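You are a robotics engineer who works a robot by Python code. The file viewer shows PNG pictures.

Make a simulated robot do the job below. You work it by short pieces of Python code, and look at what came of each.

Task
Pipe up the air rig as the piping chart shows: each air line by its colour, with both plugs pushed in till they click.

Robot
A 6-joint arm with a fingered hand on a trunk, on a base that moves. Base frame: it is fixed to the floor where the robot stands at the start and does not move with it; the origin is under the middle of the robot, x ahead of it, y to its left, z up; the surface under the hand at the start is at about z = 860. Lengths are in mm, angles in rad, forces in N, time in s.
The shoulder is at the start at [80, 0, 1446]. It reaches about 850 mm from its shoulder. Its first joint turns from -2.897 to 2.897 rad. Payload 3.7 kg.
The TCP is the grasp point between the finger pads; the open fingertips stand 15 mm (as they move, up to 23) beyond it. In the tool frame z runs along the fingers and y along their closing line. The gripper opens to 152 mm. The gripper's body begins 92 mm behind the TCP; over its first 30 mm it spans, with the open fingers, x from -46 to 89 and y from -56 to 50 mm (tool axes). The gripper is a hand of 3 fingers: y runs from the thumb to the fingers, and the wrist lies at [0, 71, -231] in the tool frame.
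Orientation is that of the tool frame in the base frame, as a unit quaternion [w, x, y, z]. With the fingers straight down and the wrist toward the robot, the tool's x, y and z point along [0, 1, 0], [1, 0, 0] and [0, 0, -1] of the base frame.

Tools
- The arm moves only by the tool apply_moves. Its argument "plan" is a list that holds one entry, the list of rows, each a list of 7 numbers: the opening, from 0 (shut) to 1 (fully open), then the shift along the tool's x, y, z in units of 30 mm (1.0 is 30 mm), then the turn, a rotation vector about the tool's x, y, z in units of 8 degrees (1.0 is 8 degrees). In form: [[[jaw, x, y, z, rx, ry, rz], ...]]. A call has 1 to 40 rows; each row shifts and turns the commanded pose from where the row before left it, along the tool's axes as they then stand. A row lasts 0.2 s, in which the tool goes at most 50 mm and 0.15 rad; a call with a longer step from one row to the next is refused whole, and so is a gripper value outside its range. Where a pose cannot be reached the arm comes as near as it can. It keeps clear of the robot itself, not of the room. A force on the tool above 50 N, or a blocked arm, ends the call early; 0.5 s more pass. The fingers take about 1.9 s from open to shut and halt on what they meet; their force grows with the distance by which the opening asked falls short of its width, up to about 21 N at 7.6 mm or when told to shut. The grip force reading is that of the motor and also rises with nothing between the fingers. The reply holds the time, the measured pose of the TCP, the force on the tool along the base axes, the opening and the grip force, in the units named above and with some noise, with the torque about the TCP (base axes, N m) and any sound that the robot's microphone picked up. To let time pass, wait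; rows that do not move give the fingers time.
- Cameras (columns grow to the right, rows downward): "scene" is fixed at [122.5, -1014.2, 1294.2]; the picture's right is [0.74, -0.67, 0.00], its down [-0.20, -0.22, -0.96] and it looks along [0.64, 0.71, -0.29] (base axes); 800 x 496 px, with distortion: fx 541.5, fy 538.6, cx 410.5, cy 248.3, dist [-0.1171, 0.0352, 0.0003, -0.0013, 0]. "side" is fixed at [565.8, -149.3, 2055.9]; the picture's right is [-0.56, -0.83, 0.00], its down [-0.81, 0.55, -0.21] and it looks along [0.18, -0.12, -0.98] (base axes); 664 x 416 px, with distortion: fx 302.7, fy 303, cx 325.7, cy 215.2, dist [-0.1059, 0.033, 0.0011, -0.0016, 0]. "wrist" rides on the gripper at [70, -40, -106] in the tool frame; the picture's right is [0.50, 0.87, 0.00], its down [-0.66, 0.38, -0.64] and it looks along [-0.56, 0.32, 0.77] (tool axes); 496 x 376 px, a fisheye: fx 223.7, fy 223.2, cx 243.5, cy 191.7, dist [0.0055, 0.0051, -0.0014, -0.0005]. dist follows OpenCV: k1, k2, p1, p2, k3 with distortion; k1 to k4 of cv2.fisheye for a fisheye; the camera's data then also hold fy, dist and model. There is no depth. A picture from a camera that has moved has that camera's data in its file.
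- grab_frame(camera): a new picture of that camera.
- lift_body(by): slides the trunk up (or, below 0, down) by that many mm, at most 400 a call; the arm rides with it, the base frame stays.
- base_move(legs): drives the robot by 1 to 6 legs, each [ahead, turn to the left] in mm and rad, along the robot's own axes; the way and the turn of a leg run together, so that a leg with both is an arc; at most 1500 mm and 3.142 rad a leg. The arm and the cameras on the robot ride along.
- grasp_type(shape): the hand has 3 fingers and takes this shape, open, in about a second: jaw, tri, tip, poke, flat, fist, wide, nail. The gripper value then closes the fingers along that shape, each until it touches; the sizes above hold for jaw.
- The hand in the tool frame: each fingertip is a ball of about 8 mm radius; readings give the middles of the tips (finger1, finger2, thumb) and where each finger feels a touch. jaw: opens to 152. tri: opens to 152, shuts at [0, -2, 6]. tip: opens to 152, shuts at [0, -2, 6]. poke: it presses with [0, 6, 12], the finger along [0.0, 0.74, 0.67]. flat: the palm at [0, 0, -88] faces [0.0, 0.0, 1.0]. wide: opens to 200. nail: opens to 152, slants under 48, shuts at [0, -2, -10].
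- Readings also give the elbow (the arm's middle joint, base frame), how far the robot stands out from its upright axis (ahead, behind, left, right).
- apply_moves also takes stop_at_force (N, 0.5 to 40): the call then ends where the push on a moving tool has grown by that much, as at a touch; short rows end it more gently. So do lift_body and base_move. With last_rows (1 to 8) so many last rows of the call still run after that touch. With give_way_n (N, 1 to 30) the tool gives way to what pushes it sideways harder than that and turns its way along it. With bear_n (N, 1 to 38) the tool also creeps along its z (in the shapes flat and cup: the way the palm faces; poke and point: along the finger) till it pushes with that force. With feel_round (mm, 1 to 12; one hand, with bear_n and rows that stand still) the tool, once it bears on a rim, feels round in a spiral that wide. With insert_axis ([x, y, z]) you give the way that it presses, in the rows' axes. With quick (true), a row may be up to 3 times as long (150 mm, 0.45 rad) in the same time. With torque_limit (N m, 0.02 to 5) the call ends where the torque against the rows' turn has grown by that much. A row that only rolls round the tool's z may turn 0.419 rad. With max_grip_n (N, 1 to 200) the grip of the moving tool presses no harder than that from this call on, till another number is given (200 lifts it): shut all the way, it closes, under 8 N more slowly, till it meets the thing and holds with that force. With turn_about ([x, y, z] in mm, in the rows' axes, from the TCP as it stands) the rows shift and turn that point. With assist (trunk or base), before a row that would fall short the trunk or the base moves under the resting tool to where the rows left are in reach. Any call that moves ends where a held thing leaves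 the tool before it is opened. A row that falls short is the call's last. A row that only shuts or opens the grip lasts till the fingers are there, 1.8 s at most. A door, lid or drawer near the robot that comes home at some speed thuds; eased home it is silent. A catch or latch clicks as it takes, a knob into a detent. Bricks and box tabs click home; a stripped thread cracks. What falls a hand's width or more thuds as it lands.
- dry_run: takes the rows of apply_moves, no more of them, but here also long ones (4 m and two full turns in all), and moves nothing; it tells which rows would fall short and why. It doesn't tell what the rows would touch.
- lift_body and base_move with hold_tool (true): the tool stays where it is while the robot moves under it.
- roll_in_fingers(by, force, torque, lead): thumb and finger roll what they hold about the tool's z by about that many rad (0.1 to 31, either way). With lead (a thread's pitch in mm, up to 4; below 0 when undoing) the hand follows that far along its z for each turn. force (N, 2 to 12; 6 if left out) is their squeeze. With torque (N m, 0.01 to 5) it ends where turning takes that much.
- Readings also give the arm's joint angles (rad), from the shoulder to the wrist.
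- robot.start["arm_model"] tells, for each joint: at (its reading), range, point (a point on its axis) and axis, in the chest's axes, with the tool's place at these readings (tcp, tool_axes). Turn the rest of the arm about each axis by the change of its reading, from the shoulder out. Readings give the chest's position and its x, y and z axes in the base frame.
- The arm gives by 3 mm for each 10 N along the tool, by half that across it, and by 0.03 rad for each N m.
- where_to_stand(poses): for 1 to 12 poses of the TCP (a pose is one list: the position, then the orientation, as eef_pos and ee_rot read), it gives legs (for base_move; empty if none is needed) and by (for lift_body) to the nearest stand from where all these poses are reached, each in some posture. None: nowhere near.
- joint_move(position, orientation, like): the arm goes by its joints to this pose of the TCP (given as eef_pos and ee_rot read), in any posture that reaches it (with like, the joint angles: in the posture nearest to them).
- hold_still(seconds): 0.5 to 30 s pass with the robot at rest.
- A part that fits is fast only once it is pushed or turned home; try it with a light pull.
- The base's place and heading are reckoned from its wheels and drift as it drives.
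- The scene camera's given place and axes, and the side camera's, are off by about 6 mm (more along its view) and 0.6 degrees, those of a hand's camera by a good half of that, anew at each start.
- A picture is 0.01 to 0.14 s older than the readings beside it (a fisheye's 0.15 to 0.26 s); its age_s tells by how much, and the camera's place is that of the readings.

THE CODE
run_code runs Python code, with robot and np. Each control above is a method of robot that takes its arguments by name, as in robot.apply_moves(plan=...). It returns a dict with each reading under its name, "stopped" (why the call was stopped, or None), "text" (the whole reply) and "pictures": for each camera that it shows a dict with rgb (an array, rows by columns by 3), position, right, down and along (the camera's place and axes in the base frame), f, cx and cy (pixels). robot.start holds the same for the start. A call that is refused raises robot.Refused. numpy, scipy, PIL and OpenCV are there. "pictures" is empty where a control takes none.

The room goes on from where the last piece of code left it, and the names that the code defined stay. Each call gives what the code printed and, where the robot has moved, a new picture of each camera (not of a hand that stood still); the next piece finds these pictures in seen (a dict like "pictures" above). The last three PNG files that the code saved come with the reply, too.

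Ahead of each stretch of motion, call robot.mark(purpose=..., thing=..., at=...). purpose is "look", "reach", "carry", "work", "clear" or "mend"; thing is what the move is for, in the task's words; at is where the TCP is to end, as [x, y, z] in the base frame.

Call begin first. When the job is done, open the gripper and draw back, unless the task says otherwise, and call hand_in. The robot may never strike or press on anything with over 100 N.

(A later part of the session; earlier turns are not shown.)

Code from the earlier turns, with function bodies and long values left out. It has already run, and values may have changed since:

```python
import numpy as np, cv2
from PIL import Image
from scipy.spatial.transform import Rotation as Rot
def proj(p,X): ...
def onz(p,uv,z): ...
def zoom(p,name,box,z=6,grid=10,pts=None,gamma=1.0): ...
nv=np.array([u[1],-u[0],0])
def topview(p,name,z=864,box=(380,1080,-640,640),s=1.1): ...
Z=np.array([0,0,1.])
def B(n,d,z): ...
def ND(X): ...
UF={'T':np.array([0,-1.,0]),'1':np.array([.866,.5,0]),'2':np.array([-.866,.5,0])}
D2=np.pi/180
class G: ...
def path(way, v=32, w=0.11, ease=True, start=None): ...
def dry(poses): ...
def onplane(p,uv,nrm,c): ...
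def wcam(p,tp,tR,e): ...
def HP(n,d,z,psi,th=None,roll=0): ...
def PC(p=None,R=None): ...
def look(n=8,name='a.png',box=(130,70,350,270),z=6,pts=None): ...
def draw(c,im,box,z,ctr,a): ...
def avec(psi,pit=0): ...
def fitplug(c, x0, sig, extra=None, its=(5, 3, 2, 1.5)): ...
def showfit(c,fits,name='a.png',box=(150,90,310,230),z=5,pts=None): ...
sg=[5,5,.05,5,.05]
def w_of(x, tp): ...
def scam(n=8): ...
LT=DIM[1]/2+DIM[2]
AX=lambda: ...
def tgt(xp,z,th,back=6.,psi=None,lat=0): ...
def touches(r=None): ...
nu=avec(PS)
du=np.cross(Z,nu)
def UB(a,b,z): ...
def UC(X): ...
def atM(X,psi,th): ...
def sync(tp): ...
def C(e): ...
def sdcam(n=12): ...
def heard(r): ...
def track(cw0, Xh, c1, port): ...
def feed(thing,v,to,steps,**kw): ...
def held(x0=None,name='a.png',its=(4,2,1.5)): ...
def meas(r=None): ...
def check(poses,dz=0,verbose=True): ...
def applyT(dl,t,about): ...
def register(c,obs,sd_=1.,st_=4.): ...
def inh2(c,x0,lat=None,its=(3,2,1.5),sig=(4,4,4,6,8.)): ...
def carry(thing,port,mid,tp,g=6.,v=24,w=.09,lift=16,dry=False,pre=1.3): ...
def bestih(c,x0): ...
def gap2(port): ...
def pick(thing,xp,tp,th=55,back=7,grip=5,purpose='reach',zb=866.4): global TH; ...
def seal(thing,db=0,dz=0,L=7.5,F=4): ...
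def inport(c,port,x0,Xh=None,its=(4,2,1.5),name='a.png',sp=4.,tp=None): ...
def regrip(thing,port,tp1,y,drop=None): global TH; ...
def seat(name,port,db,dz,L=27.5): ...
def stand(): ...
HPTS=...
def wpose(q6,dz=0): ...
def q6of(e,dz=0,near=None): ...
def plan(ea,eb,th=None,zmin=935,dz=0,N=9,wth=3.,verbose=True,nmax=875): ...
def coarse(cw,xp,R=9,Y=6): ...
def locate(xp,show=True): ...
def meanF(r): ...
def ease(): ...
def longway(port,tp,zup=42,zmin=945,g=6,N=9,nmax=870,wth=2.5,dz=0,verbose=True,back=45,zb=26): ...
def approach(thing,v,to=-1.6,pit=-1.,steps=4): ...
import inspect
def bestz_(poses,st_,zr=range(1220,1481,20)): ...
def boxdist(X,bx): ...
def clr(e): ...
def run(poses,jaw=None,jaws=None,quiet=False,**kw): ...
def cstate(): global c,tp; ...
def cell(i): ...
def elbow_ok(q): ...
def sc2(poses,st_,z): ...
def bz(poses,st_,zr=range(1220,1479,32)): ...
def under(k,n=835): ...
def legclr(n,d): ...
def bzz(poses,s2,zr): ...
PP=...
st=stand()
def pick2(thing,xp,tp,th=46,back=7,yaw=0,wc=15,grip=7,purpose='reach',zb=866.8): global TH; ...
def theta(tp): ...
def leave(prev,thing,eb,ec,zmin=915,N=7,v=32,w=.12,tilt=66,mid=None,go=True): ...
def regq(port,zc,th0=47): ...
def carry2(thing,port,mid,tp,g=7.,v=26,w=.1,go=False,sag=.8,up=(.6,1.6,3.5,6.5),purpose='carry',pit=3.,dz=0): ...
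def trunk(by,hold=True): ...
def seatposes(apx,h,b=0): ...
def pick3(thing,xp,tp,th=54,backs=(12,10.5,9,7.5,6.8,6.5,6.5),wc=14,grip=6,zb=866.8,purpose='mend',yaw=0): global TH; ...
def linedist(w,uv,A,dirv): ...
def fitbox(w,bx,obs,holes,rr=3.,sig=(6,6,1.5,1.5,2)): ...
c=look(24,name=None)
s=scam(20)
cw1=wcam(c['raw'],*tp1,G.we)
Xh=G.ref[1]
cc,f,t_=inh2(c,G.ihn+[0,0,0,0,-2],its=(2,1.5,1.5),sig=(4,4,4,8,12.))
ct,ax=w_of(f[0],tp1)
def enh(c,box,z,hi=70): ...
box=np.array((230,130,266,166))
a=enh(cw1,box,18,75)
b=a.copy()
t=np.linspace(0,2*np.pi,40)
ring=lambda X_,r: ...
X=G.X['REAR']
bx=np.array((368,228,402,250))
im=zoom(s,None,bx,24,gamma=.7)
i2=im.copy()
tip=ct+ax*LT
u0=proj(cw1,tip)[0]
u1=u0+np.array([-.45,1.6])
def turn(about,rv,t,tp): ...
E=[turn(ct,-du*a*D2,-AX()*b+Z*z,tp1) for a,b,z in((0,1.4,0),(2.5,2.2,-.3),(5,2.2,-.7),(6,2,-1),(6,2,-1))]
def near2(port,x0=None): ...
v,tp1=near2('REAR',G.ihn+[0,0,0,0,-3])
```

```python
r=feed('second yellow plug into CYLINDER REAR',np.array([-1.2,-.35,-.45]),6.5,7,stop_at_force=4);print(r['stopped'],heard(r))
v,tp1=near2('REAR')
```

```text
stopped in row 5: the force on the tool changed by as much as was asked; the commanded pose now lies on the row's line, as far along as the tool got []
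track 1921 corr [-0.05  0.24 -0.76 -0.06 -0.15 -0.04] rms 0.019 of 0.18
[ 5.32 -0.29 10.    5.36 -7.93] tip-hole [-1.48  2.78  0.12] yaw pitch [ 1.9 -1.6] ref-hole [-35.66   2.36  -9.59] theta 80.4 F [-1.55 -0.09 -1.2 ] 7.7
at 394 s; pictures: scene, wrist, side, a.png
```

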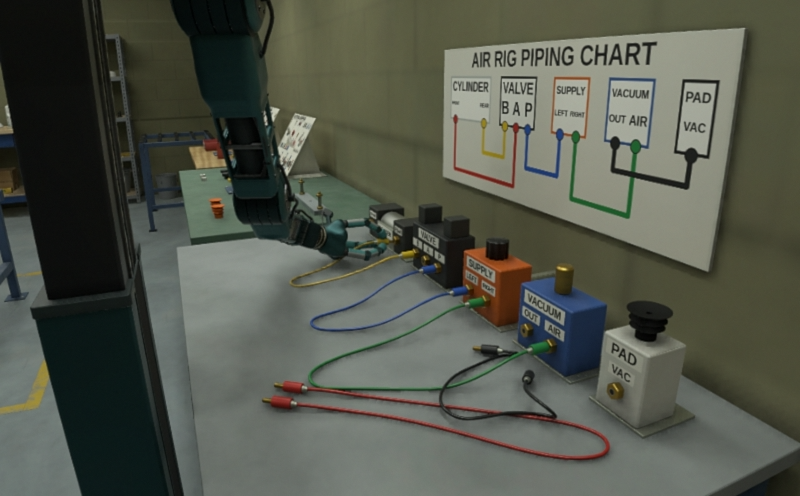

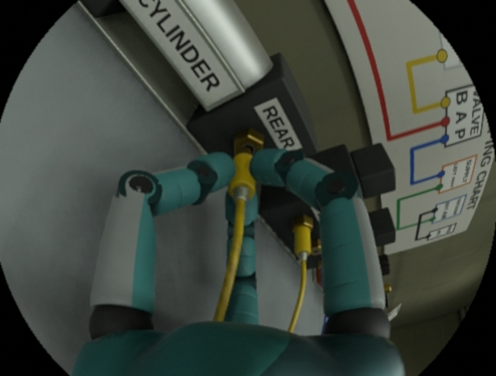

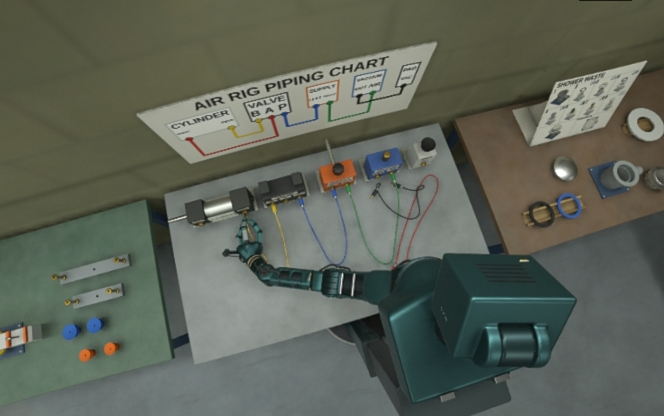

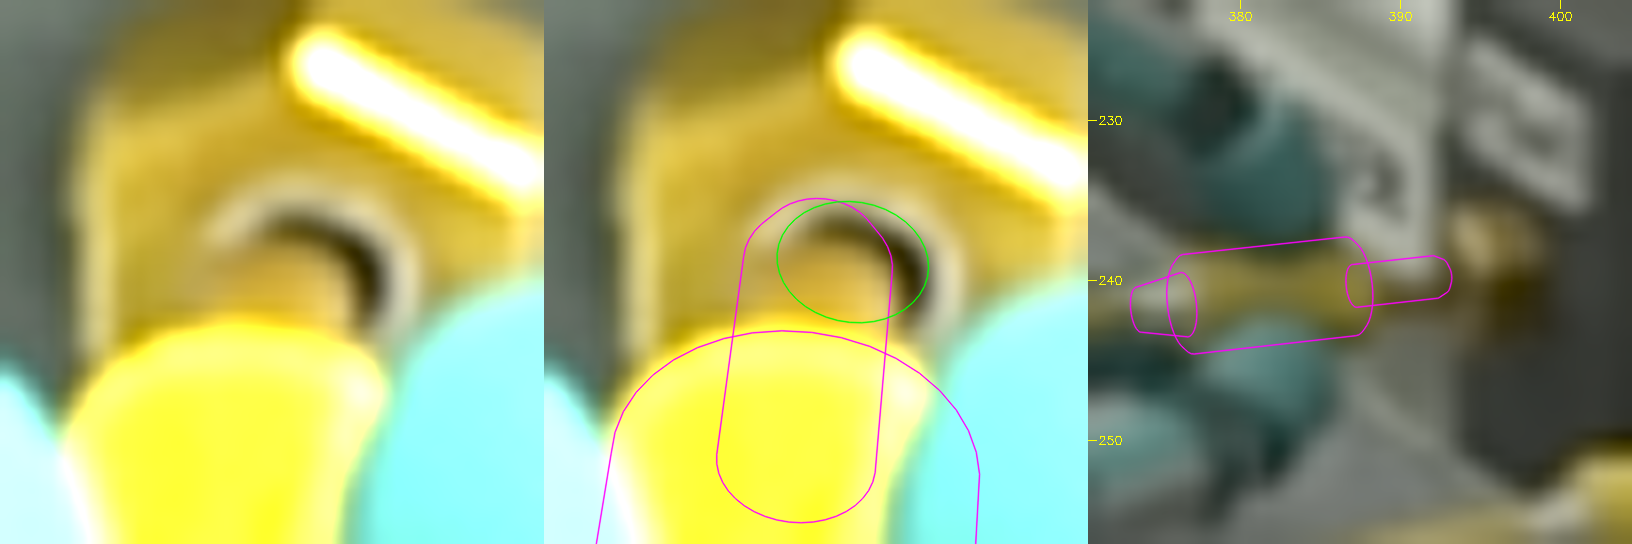

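```python
def slide(offs,F=2.5,still=3,**kw):
    p0=G.p.copy();m0=meas()[0];E=[(p0+du*d+Z*z,G.R) for d,z in offs];E+=[E[-1]]*still
    r=run(E,quiet=True,bear_n=F,insert_axis=list(map(float,G.R.T@AX())),**kw);mv=meas()[0]-m0
    if not r['stopped']:G.p=G.p+AX()*((meas()[0]-G.p)@AX()+.3*F)
    print('slide:',r['stopped'],heard(r),'moved',UC(m0+mv)-UC(m0),'F',ND(meanF(r)),[l for l in r['text'].split('\n') if not l.startswith(('t:','eef','ee_','force','wrist','grip','shape','finger','joint','elbow','trunk','robot x','stands','chest','touch','mean'))]);return r
r=slide([(0,.5),(-.1,1.),(-.2,1.5),(-.3,2.),(-.3,2.5)])
v,tp1=near2('REAR')
```

```text
slide: None [] moved [ 5.1  -2.45  1.1 ] F [-0.53 -0.31 -0.13] []
track 1780 corr [-0.77  1.06  0.44 -0.01 -0.01 -0.01] rms 0.021 of 0.178
[ 5.49 -0.4  10.11  7.04 -6.4 ] tip-hole [1.54 3.87 3.81] yaw pitch [ 3.6 -0.2] ref-hole [-32.79   2.65  -6.72] theta 80.2 F [-1.11 -0.16  0.1 ] 5.6
at 396 s; pictures: scene, wrist, side, a.png
```

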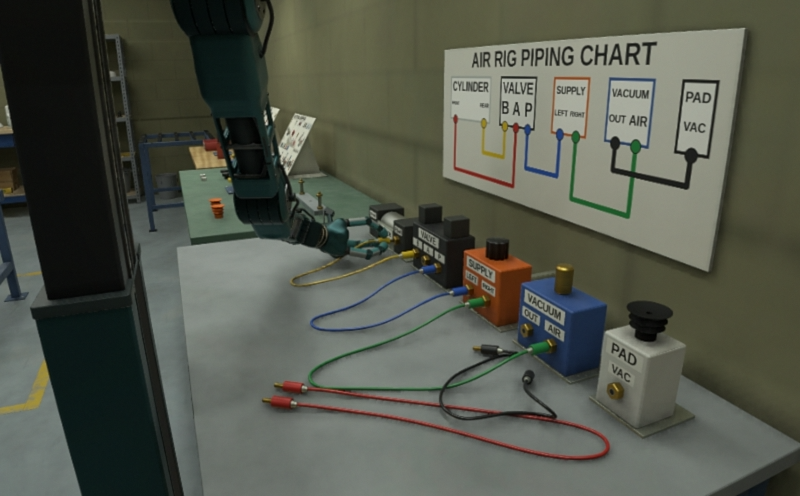

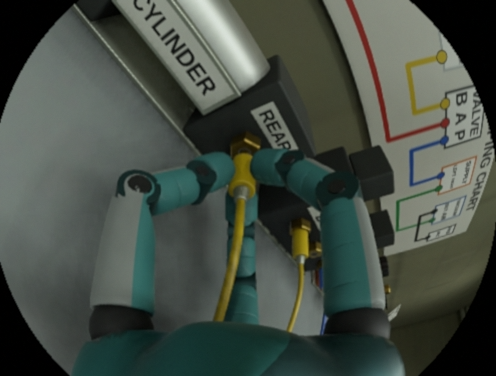

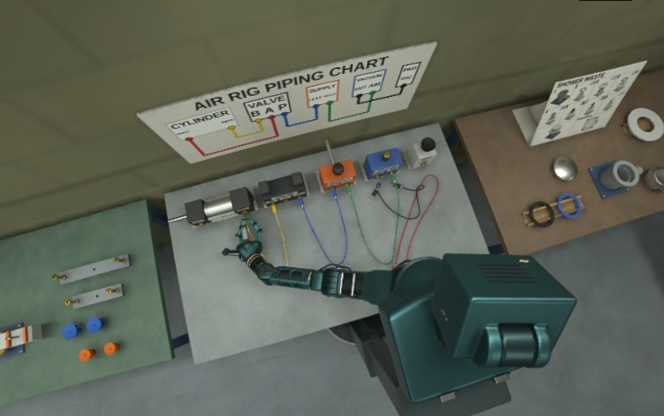

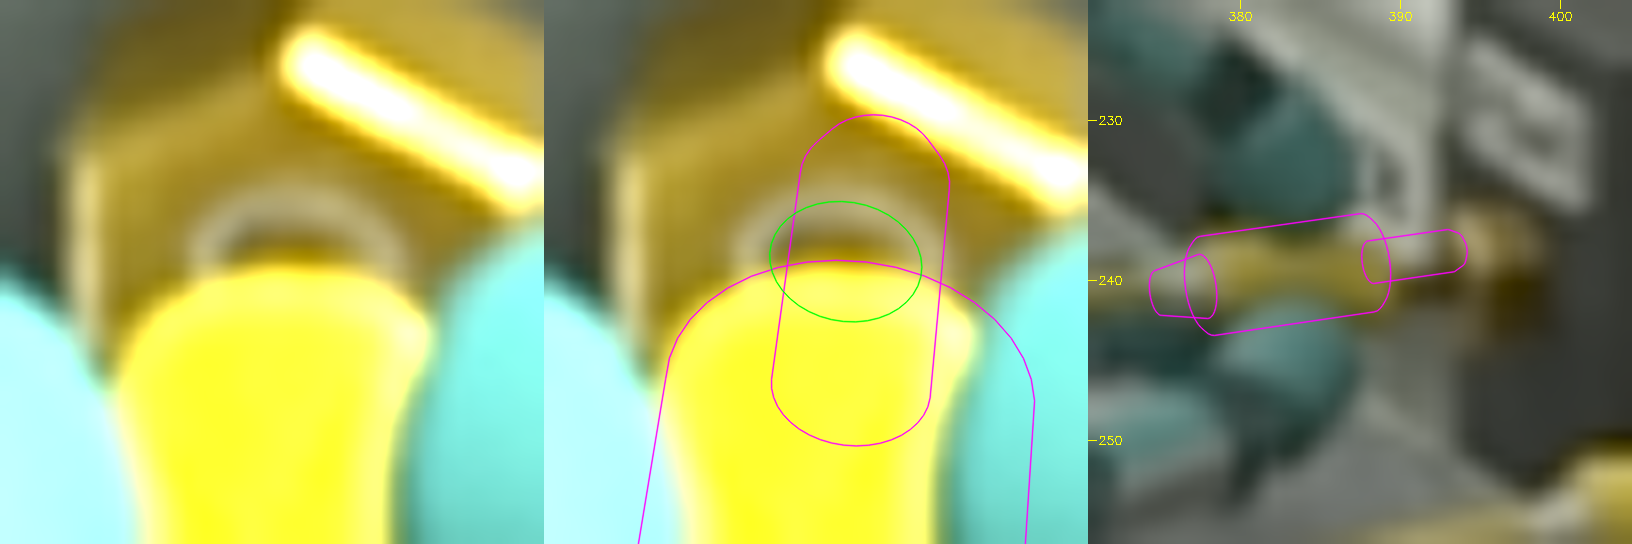

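```python
y3,tp3=seat('second yellow plug','CYLINDER REAR',-1.7,-.5,L=27.5)
```

```text
push: stop None ['heard: snap'] F [-22.33  -1.59  -0.4 ] moved [13.91 -0.77 -1.6 ] cmd-meas [14.34  1.22  2.5 ] w 19.3 20.4 [[4.7, 0.2, 23.1], [-2.0, -10.9, 4.3], [-1.3, 10.5, 4.0]]
pull: None [] F [ 7.41  3.71 -2.7 ] ['mean force: [7.83, 1.09, -2.34]'] moved [-2.53 -0.29  0.1 ]
plug [899.96 273.52 904.79   1.52  -1.24] centre-hole [-16.37  -0.74   0.7 ] depth 13.7 ref-hole [-20.32  -0.29  -8.33]
at 400 s; pictures: scene, wrist, side, a.png
```

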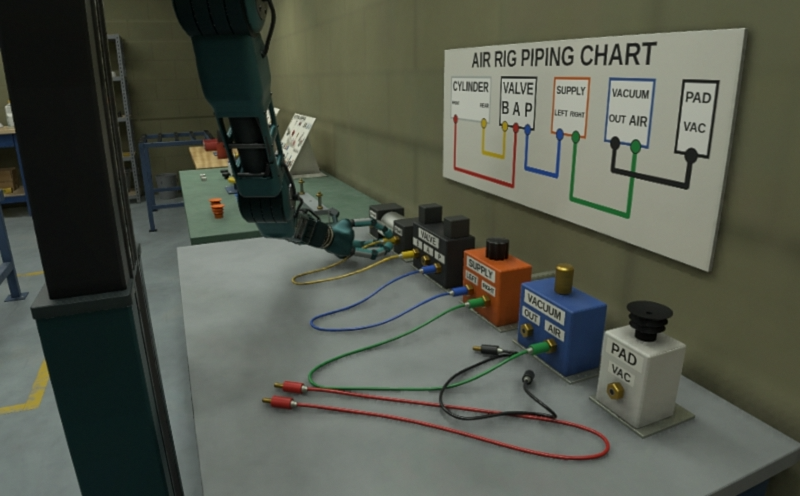

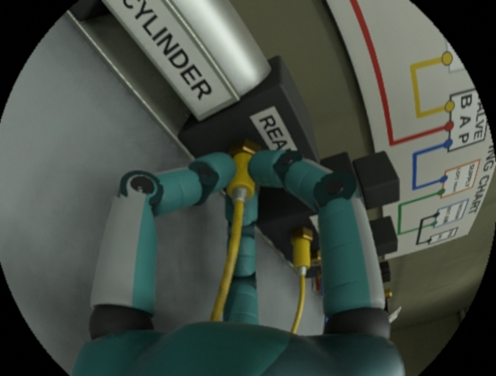

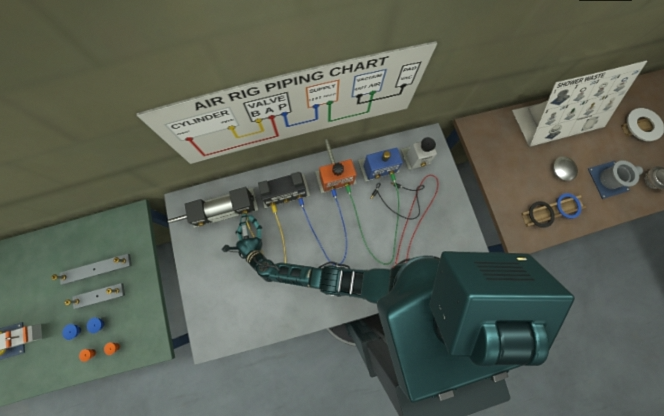

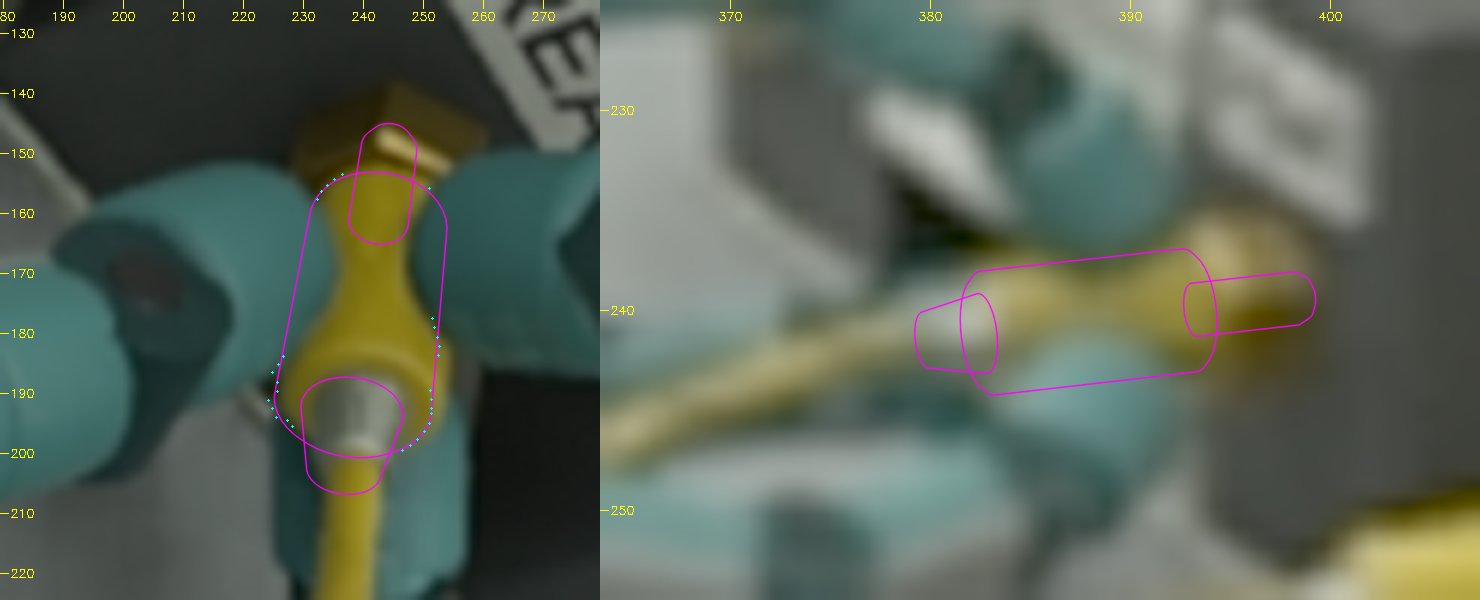

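```python
def seatposes(apx,h,b=0):
    hp=G.psi/D2+h;ac=avec(hp*D2);M=apx-ac*b;M[2]=0;z=apx[2]
    return [atM(M+Z*(z+dz)-ac*bk,hp,t) for dz,t,bk in((19,53,10),(9,51,0),(5,60,0),(1,74,0),(12,75,25))]
def deep(k):
    n,d,z=ND(G.X[k]);return [HP(n-65,d,z-6,0,78),HP(n-38,d,z-8,0,78),HP(n-6,d,z-7,0,79)]
CO=dict(c1R=(UB(12,505,948.),45),c2R=(UB(12,325,948.),25),c2L=(UB(12,395,948.),-40),supL=(UB(12,35,974.3),-30),supR=(UB(12,-95,974.3),30),vacL=(UB(12,-155,974.3),-30),vacR=(UB(12,-285,974.3),30))
ZR=(1220,1260,1300,1340,1380,1420,1450,1476)
def row(poses,s2):return ' '.join('%5.2f'%max(sc2(poses,s2,z),-1) for z in ZR)
print('     ',ZR)
for s2 in(st,[st[0],st[1],16*D2],[420,-85,0]):
    print(np.round(s2,2))
    for k in('A','FRONT','OUT','VAC'):print('%5s'%k,row(deep(k),s2))
    for k in CO:print('%5s'%k,row(seatposes(*CO[k]),s2))
    for k in('rL','rR'):print('%5s'%k,row(PP[k],s2))
```

```text
(1220, 1260, 1300, 1340, 1380, 1420, 1450, 1476)
[ 427.24 -138.36   -0.01]
    A -0.73 -0.33  0.07  0.30  0.32  0.38  0.44  0.46
FRONT -0.08 -1.00 -1.00 -1.00 -1.00 -1.00 -1.00 -1.00
  OUT -0.73 -0.33  0.07  0.28  0.35  0.43  0.48  0.42
  VAC -0.32 -0.02  0.04  0.12  0.20 -1.00 -1.00 -1.00
  c1R  0.00  0.31  0.41  0.33  0.21 -0.03 -1.00 -1.00
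  c2R -0.54 -0.21  0.14  0.50  0.62  0.71  0.61  0.52
  c2L -1.00 -1.00 -1.00 -1.00 -1.00 -1.00 -1.00 -1.00
 supL -0.65 -0.31  0.07  0.27  0.36  0.35  0.36  0.38
 supR -0.45 -0.42 -0.38 -0.32 -0.25 -0.16 -0.09 -0.02
 vacL -0.72 -0.33  0.08 -0.07 -0.18 -0.22 -0.21 -0.17
 vacR -0.58 -0.54 -0.48 -0.41 -0.32 -0.22 -0.13 -1.00
   rL -0.70 -0.47 -0.38 -0.27 -0.15 -0.03  0.06  0.14
   rR -0.68 -0.38 -0.29 -0.20 -0.09  0.02  0.11  0.19
[ 427.24 -138.36    0.28]
    A -0.73 -0.33  0.06  0.05  0.08  0.17  0.27  0.38
FRONT  0.21 -0.02 -1.00 -1.00 -1.00 -1.00 -1.00 -1.00
  OUT -0.73 -0.33  0.07  0.25  0.32  0.39  0.45  0.36
  VAC -0.20 -0.01  0.06  0.14 -0.03 -1.00 -1.00 -1.00
  c1R -0.08  0.23  0.49  0.42  0.32  0.17 -1.00 -1.00
  c2R -0.57 -0.24  0.12  0.46  0.59  0.71  0.65  0.56
  c2L  0.20  0.06 -1.00 -1.00 -1.00 -1.00 -1.00 -1.00
 supL -0.67 -0.32  0.07  0.24  0.24  0.20  0.20  0.23
 supR -0.47 -0.44 -0.40 -0.34 -0.27 -0.18 -0.11 -0.04
 vacL -0.71 -0.33  0.07  0.10  0.01 -0.03 -0.02  0.01
 vacR -0.57 -0.53 -0.47 -0.39 -0.30 -0.18 -1.00 -1.00
   rL -0.68 -0.43 -0.33 -0.22 -0.11  0.01  0.10  0.18
   rR -0.66 -0.34 -0.26 -0.16 -0.05  0.06  0.15  0.23
[420 -85   0]
    A -0.73 -0.32 -0.03 -0.04  0.00  0.08  0.16  0.26
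FRONT  0.16  0.27  0.07 -1.00 -1.00 -1.00 -1.00 -1.00
  OUT -0.70 -0.32  0.08  0.21  0.28  0.36  0.41  0.26
  VAC -0.05  0.01  0.09 -0.01 -1.00 -1.00 -1.00 -1.00
  c1R -0.17  0.13  0.46  0.52  0.43  0.31  0.16 -1.00
  c2R -0.61 -0.27  0.10  0.41  0.54  0.66  0.69  0.60
  c2L  0.40  0.32  0.19 -0.07 -1.00 -1.00 -1.00 -1.00
 supL -0.69 -0.33  0.07  0.22  0.15  0.10  0.11  0.14
 supR -0.49 -0.47 -0.42 -0.37 -0.29 -0.20 -0.13 -0.06
 vacL -0.69 -0.33  0.07  0.21  0.10  0.06  0.07  0.10
 vacR -0.55 -0.49 -0.42 -0.34 -0.23 -1.00 -1.00 -1.00
   rL -0.64 -0.37 -0.27 -0.17 -0.06  0.06  0.15  0.23
   rR -0.60 -0.29 -0.20 -0.11 -0.00  0.11  0.20  0.28
at 400 s; pictures: none, as the robot has not moved
```

```python
robot.mark(purpose='clear',thing='second yellow plug',at=list(map(float,meas()[0]+Z*71)))
r=run([(G.p+AX()*2,G.R)],jaw=28,quiet=True);print(heard(r),ND(np.array(r['force'])),ND(G.p-meas()[0]))
G.chest[2]=1404.8;trunk(71,hold=False)
s=scam(10);sd=sdcam(12);c=look(10,name=None)
a=topview(sd,None,z=G.zp,box=(480,600,-320,-180),s=4);b=topview(s,None,z=G.zp,box=(480,600,-320,-180),s=4)
Image.fromarray(np.hstack([a,b])).save('a.png');zoom(s,'b.png',(365,225,445,285),12,gamma=.7);
```

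```text
[] [ 0.63  0.63 -0.1 ] [0.38 3.11 1.1 ]
trunk None [] 1476.9 1475.8 moved [ 0.76 -0.07 71.  ] fk-meas [-0.53 -0.53 -0.43] w 27.0 0.1
at 402 s; pictures: scene, wrist, side, a.png, b.png
```

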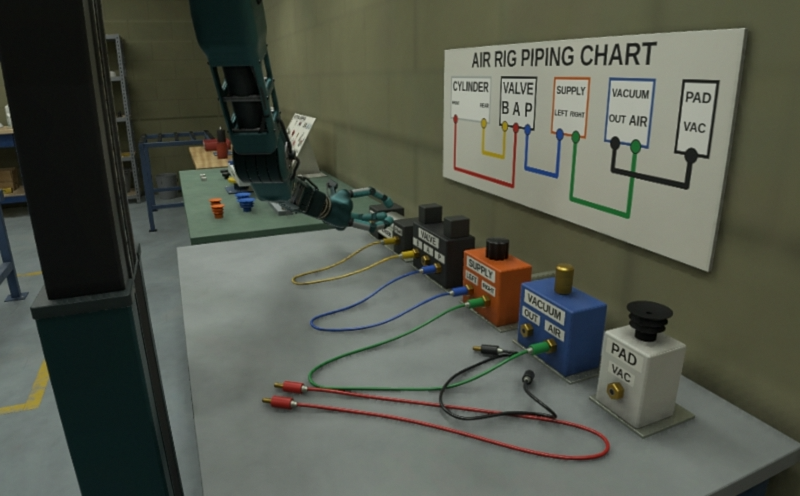

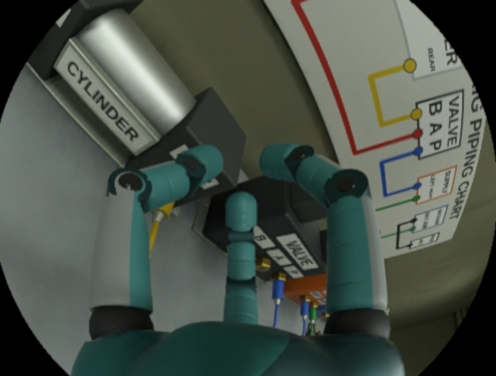

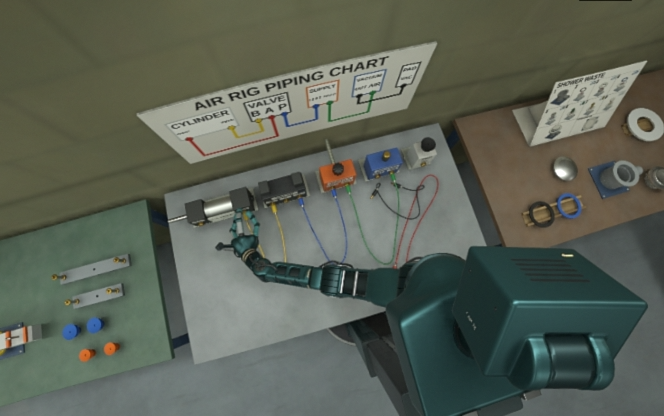

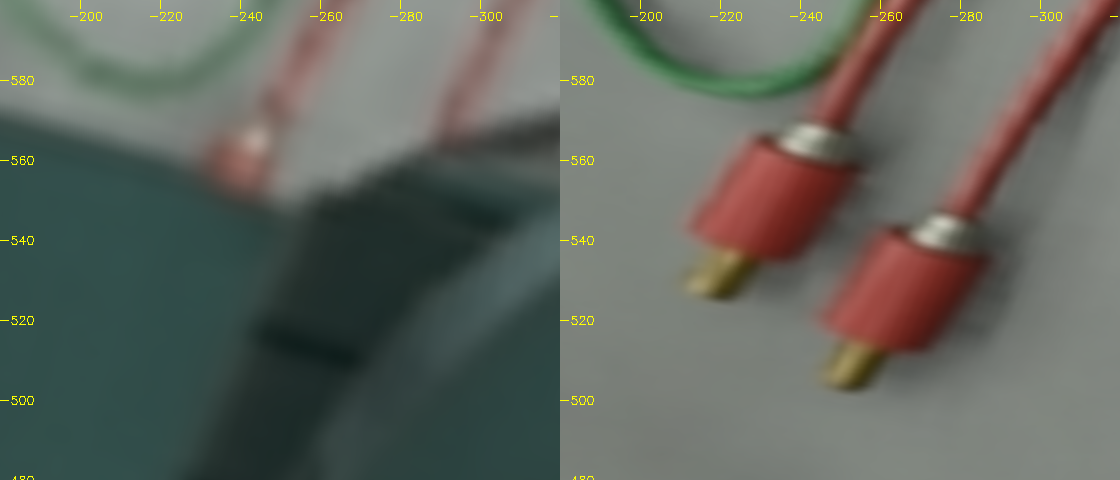

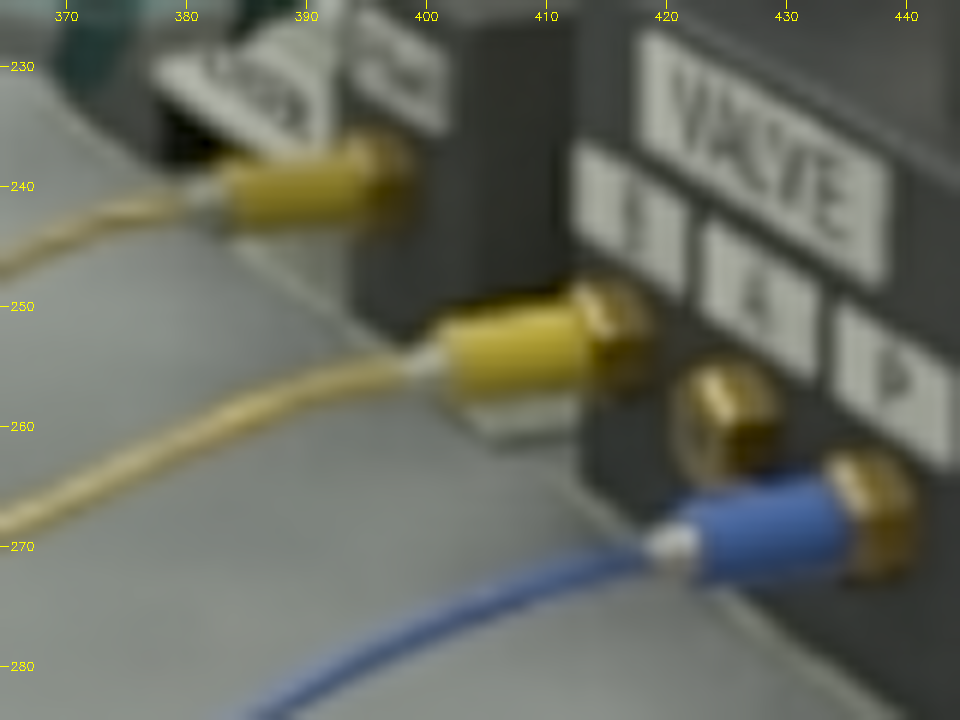

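```python
src=inspect.getsource(plan).replace("r.append([max(0,.72-q[2])*30])","r.append([max(0,.72-q[2])*30,max(0,-35-343*np.sin(q[1]+.102)*np.cos(q[0]))/4])")
plan_src=src;exec(src)
xl=np.array([552,-233.5,G.zp,145,0]);TH=45*D2
e2=HP(862,255,968,4,68);eb=tgt(xl,890,48,12,psi=143);ec=tgt(xl,879,46,7.5)
W=plan(e2,eb,th=None,zmin=925,N=9);P=path([e2]+W+[ec],v=36,w=.125);P+=[P[-1]];o=check(P);print(o[:,6].round(2),o[:,1].round(2));dry(P)
```

```text
[865. 194. 966.] head 32 pitch 24 roll 30
[865. 137. 962.] head 54 pitch 9 roll 55
[860.  81. 956.] head 68 pitch -11 roll 64
[848.  26. 951.] head 81 pitch -30 roll 51
[827. -31. 947.] head 100 pitch -43 roll 34
[796. -86. 944.] head 123 pitch -46 roll 21
[ 755. -140.  939.] head 142 pitch -41 roll 11
[ 702. -187.  929.] head 151 pitch -30 roll 5
[ 638. -224.  912.] head 151 pitch -15 roll 2
[ 562. -240.  890.] head 143 pitch 3 roll 0
rows 37 min margin 0.09 min elbow z 1133.0 min q4 0.91 max dq 0.37 end [ 0.56 -0.16  1.65 -0.6  -1.86 -2.36]
[0.39 0.66 1.01 1.17 1.17 1.14 1.11 1.08 1.05 1.02 0.98 0.93 0.88 0.82 0.77 0.71 0.66 0.6  0.55 0.49 0.44 0.38 0.33 0.29 0.25 0.21 0.18 0.16 0.14
 0.13 0.12 0.11 0.1  0.09 0.12 0.15 0.15] [ 0.36  0.28  0.19  0.16  0.13  0.1   0.08  0.05  0.02 -0.   -0.03 -0.05 -0.08 -0.1  -0.13 -0.15 -0.16 -0.18 -0.19 -0.2  -0.21 -0.21 -0.21 -0.21
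 -0.21 -0.21 -0.21 -0.21 -0.21 -0.2  -0.19 -0.18 -0.16 -0.14 -0.15 -0.16 -0.16]
every row is in reach
fingertips at the last pose, as now bent (base frame): [[442.0, -385.0, 900.0], [471.0, -392.0, 877.0], [441.0, -415.0, 877.0]]
at 402 s; pictures: scene, wrist, side
```

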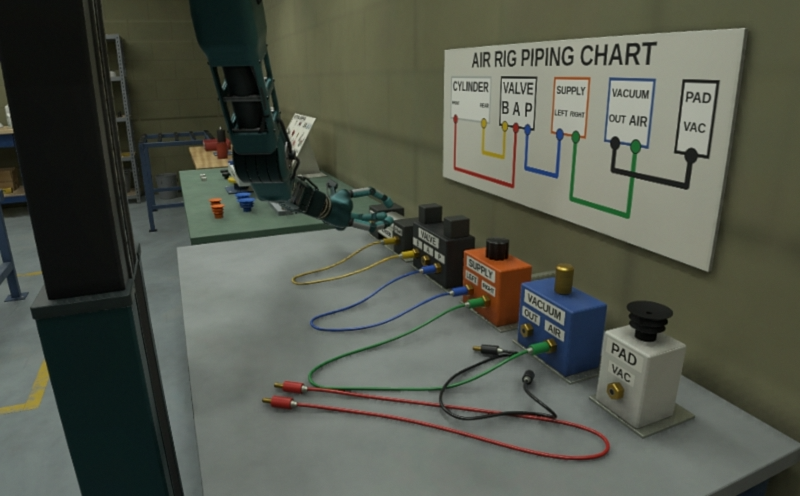

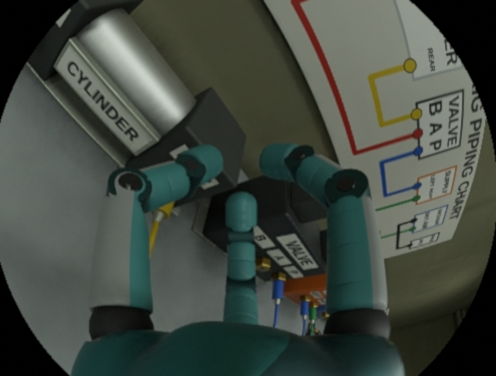

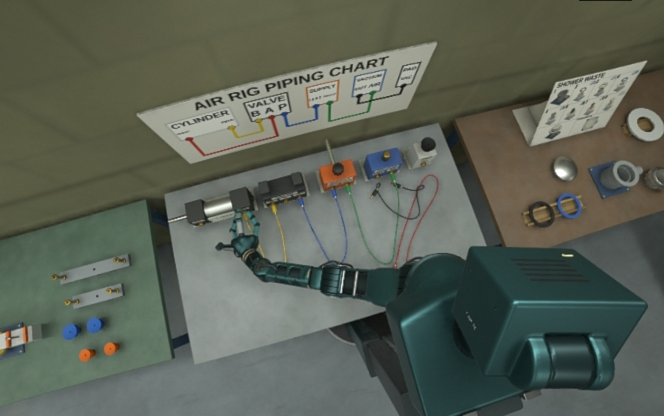

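```python
e2=HP(858,250,964,8,66)
W=plan(e2,eb,th=48,wth=2.5,zmin=925,N=9,nmax=850);P=path([e2]+W+[ec],v=36,w=.125);P+=[P[-1]];o=check(P);print(o[:,6].round(2),o[:,1].round(2));dry(P)
def hmax(P):
    W_=np.array([p+HPTS[:,:3]@R.T for p,R in P]);n=W_@nv+HPTS[:,3];z=W_[...,2]-HPTS[:,3];return 'max n',n.max(0).round(),'min z',z.min(0).round()
print(hmax(P[3:-4]),[clr(e) for e in P[::4]])
```

```text
[842. 205. 945.] head 24 pitch 11 roll 13
[830. 160. 932.] head 41 pitch 3 roll 21
[816. 113. 925.] head 59 pitch -1 roll 25
[801.  63. 925.] head 75 pitch -3 roll 27
[782.  11. 928.] head 91 pitch -6 roll 30
[760. -45. 931.] head 105 pitch -11 roll 32
[ 731. -103.  931.] head 119 pitch -18 roll 30
[ 691. -159.  925.] head 133 pitch -21 roll 22
[ 636. -208.  912.] head 143 pitch -16 roll 12
[ 562. -240.  890.] head 143 pitch 0 roll 0
rows 31 min margin 0.1 min elbow z 1133.0 min q4 0.91 max dq 0.39 end [ 0.56 -0.16  1.65 -0.6  -1.86 -2.36]
[0.39 0.67 1.04 1.14 1.08 1.02 0.97 0.92 0.83 0.74 0.65 0.56 0.47 0.4  0.33 0.27 0.21 0.18 0.15 0.13 0.12 0.12 0.12 0.11 0.11 0.11 0.1  0.1  0.12
 0.15 0.15] [ 0.36  0.29  0.19  0.13  0.09  0.06  0.02 -0.01 -0.04 -0.07 -0.09 -0.12 -0.14 -0.16 -0.18 -0.19 -0.2  -0.2  -0.21 -0.21 -0.21 -0.21 -0.21 -0.21
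 -0.2  -0.18 -0.16 -0.14 -0.15 -0.16 -0.16]
every row is in reach
fingertips at the last pose, as now bent (base frame): [[442.0, -385.0, 900.0], [471.0, -392.0, 877.0], [441.0, -415.0, 877.0]]
('max n', array([887., 789., 796., 811., 812., 852., 836.]), 'min z', array([ 878.,  969., 1045.,  938.,  905.,  962.,  915.])) [{'c2': (20.2, 0)}, {}, {}, {}, {}, {}, {}, {}]
at 402 s; pictures: scene, wrist, side
```

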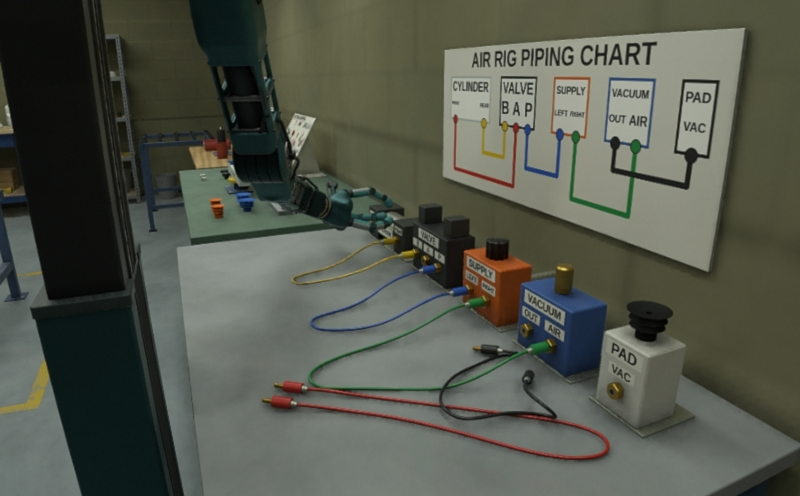

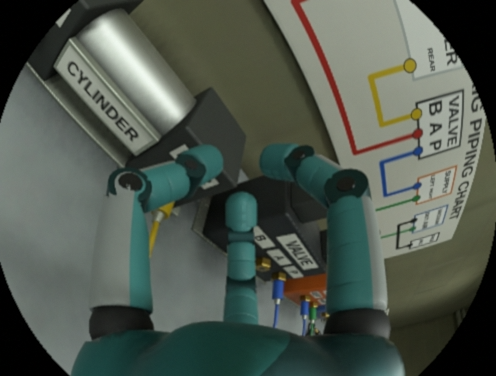

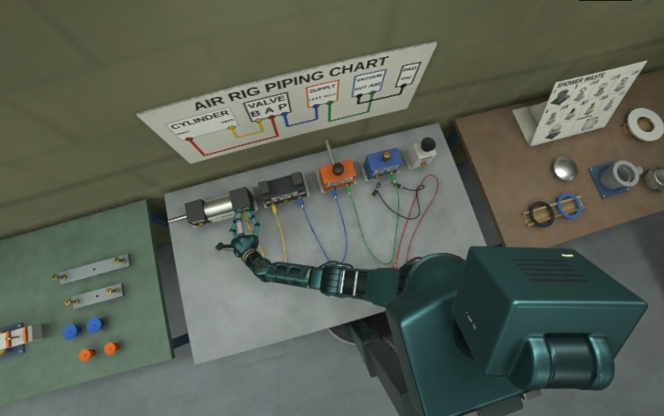

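```python
robot.mark(purpose='reach',thing='first red plug',at=list(map(float,ec[0])))
r=run(P,jaws=[28/152]*6+[25/152]*(len(P)-6))
xp,tp,cw=locate(xl,show=False)
x2=coarse(cw,[529,-266,G.zp,145,0]);f2=fitplug(cw,x2,sg,its=(2,1.5,1.5));print(f2[0]);a=avec(xp[3]*D2);v=B(*f2[0][:3])-B(*xp[:3]);print('neighbour ahead %.1f left %.1f'%(v@a,v@np.cross(Z,a)))
showfit(cw,[fitplug(cw,xp,sg,its=(1.5,)),f2],'a.png',(130,80,320,280),5);
```

```text
t 408.5 stop None ND [ 556.58 -239.87  889.6 ] err [ 0.45 -3.48 -0.58] 0.003 F [-0.16 -0.16 -0.7 ] w 23.6 0.1 tips [[18.6, 9.9, 6.4], [-18.1, 10.5, 6.3], [0.7, -21.2, 6.4]] q [0.581, -0.15, 0.0, 1.632, -0.604, -1.845, -2.374] chest z 1476.9
   > joints allow a turn about the tool's z of: [0.349, -0.524]
plug [ 550.14 -232.41  866.93  144.46    0.  ] from pinch: ahead 12.3 left -2.9 up -10.8
[ 527.64 -265.08  866.92  145.3    -0.  ]
neighbour ahead -0.7 left 39.7
at 409 s; pictures: scene, wrist, side, a.png
```

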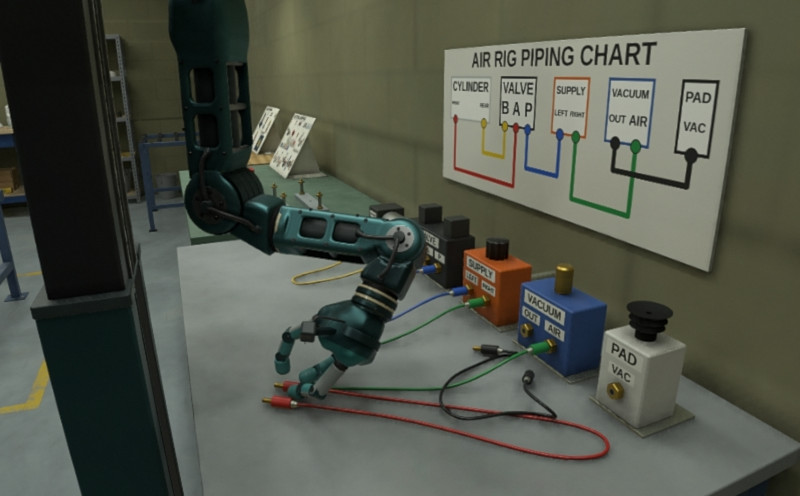

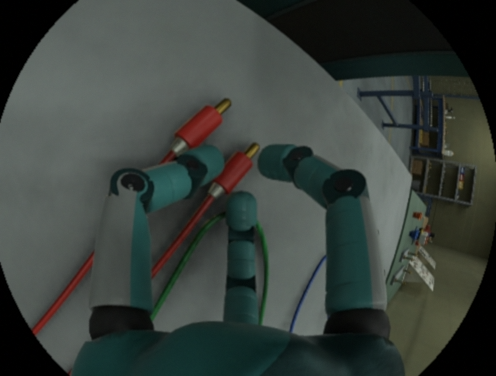

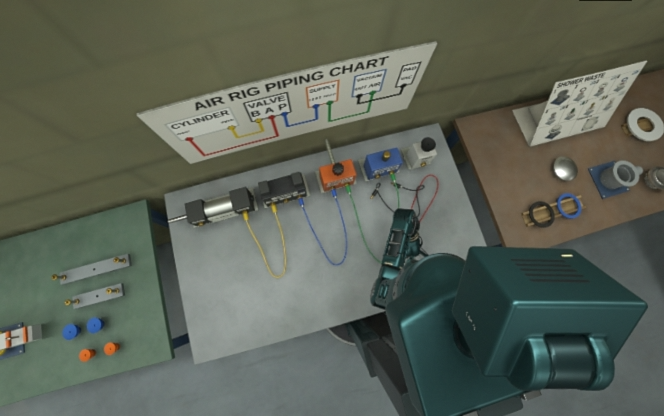

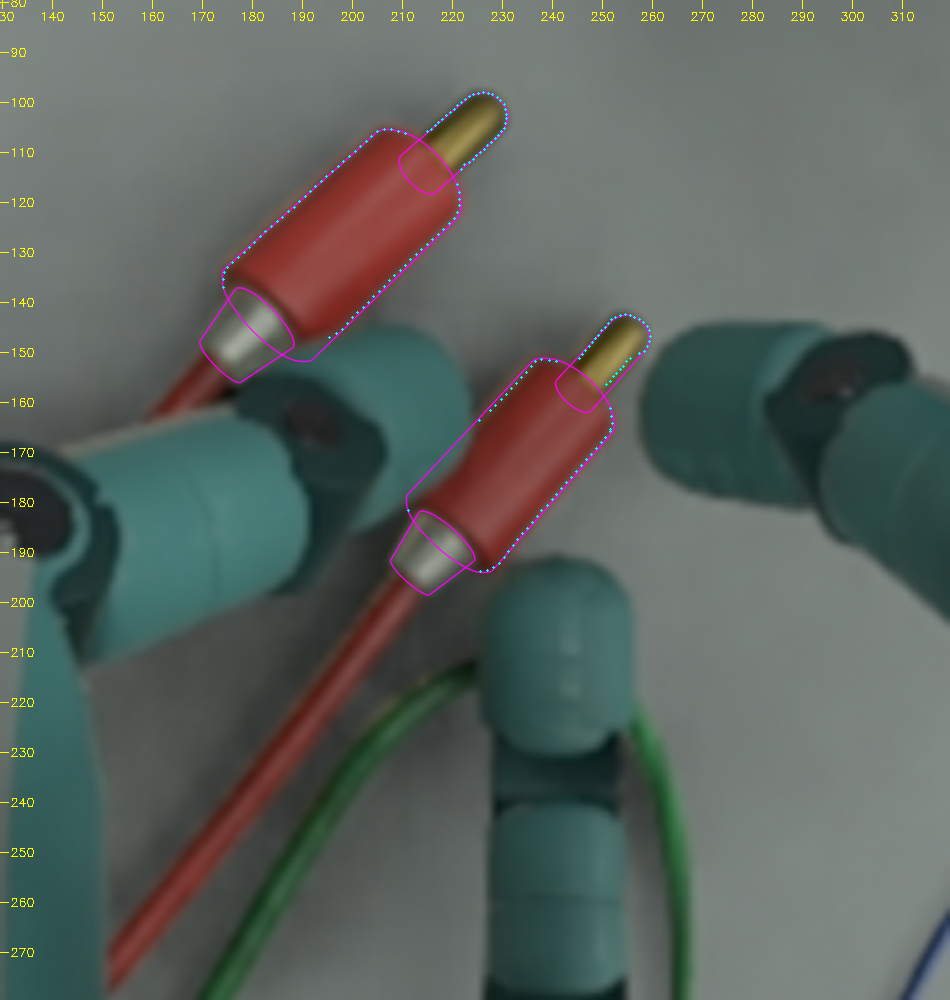

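```python
l_=np.cross(Z,a);ref=B(*xp[:3])-a*6.5
gp=np.array([onz(cw,uv,862) for uv in((180,264),(197,237),(207,224),(216,217),(225,213),(257,222),(262,235),(265,255))]);print([(round((g-ref)@a),round((g-ref)@l_)) for g in gp])
from scipy.interpolate import splprep,splev
tck,_=splprep(gp.T,s=2);gs=np.array(splev(np.linspace(0,1,80),tck)).T
UT={'T':np.array([0,-1.,0]),'2':UF['2']/np.linalg.norm(UF['2'])}
def links(e,w):
    out={}
    for f_,(rd,zd) in(('T',(32,-12)),('2',(37,-9.5))):
        dr=(w-25)/2;pts=[(20.5+dr,6),(rd+dr*.8,zd),(53.5+dr*.4,-42)];L=[UT[f_]*r_+np.array([0,0,z_]) for r_,z_ in pts]
        out[f_]=np.array([e[0]+e[1]@(p*(1-t)+q*t) for p,q in zip(L,L[1:]) for t in np.linspace(0,1,8)])
    return out
nb=B(*f2[0][:3]);an=avec(f2[0][3]*D2);S_=np.linspace(-45,14,60);nbp=nb+np.outer(S_,an);nbr=np.interp(S_,[-22,-21.8,-14.4,-14.3],[2.5,3.5,5,7.7])
for th in(38,42,46):
  for roll in(0,-4,-8):
    e=HP(*ND(ref)[:2],867.5,xp[3]+2,th,roll);L=links(e,20)
    print(th,roll,'green %.1f'%(np.linalg.norm(L['2'][:,None]-gs,axis=2).min()-8.3-2.6),'neighbour %.1f'%((np.linalg.norm(L['T'][:,None]-nbp,axis=2)-nbr).min()-8.3),'bench %.1f %.1f'%(L['T'][:,2].min()-8-859.4,L['2'][:,2].min()-8-859.4))
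```

```text
[(-65, -20), (-42, -17), (-31, -16), (-22, -18), (-15, -22), (0, -53), (-4, -68), (-14, -88)]
38 0 green -0.5 neighbour 3.2 bench 0.6 0.6
38 -4 green 1.1 neighbour 1.9 bench -0.5 1.6
38 -8 green 2.7 neighbour 0.8 bench -1.6 2.7
42 0 green -1.2 neighbour 3.0 bench 0.6 0.6
42 -4 green 0.5 neighbour 1.8 bench -0.5 1.7
42 -8 green 2.2 neighbour 0.8 bench -1.6 2.8
46 0 green -1.8 neighbour 2.8 bench 0.6 0.6
46 -4 green -0.2 neighbour 1.7 bench -0.4 1.7
46 -8 green 1.5 neighbour -0.1 bench -1.5 2.8
at 409 s; pictures: none, as the robot has not moved
```

```python
def pick3(thing,xp,tp,th=54,backs=(8,7,6.5,6,6,6,6),wc=14,grip=6,zb=866.8,purpose='reach',yaw=0,roll=0):
    global TH
    TH=th*D2;sync(tp);back=backs[-1]
    robot.mark(purpose=purpose,thing=thing,at=list(map(float,tgt(xp,868,th,back)[0])))
    z0=PC(*tp)[2];zz=[(z0+872.3)/2+.5,872.6,870.3,zb+1.6,zb+.5,zb+.1,zb]
    E=[C(HP(*ND(PC(*tgt(xp,z,th,b,lat=1.07))),xp[3]+yaw,th,roll)) for z,b in zip(zz,backs)];E+=[E[-1]]*4
    E[0]=(E[0][0],Rot.from_matrix([E[0][1],G.R]).mean().as_matrix())
    r=run(E,jaws=[25/152]*2+[21.7/152]*3+[wc/152]*6,max_grip_n=grip,quiet=True);t=np.array(r['fingertips'])
    print('stop',r['stopped'],[l for l in r['text'].split('\n') if l.startswith('mean')],'w',r['grip_width'],r['grip_force'],'r',np.hypot(t[:,0],t[:,1]).round(1),t[:,2],'q',r['joint angles'])
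    ih,tp=held([back,-1,-1.2,0,0]);G.ih=ih;return ih,tp
ih,tp=pick3('first red plug',xp,tp,th=44.5,backs=(8.5,6.5,5.5,5,5,5,5),wc=14,grip=6,zb=867.1,yaw=2,roll=-3.5)
```

```text
stop None ['mean force: [0.2, -1.0, 3.98]'] w 16.8 5.7 r [10.1 17.6 14.1] [2.7 6.3 5.6] q [0.604, -0.192, 0.0, 1.658, -0.557, -1.778, -2.402]
ref [ 553.74 -236.    867.93] in hand [ 5.25 -1.92 -0.43 -1.07 -0.06] +- [0.36 0.28 0.44 0.81 1.35] -> axis z 867.61 pitch -0.2 tips [[11.8, 0.5, 16.3], [1.4, -15.6, 1.0], [1.6, 12.2, 2.1]] touch [[16.6, -1.3, 7.6], [0.9, -9.4, -1.1], [1.7, 7.0, -0.8]]
at 411 s; pictures: scene, wrist, side, a.png
```

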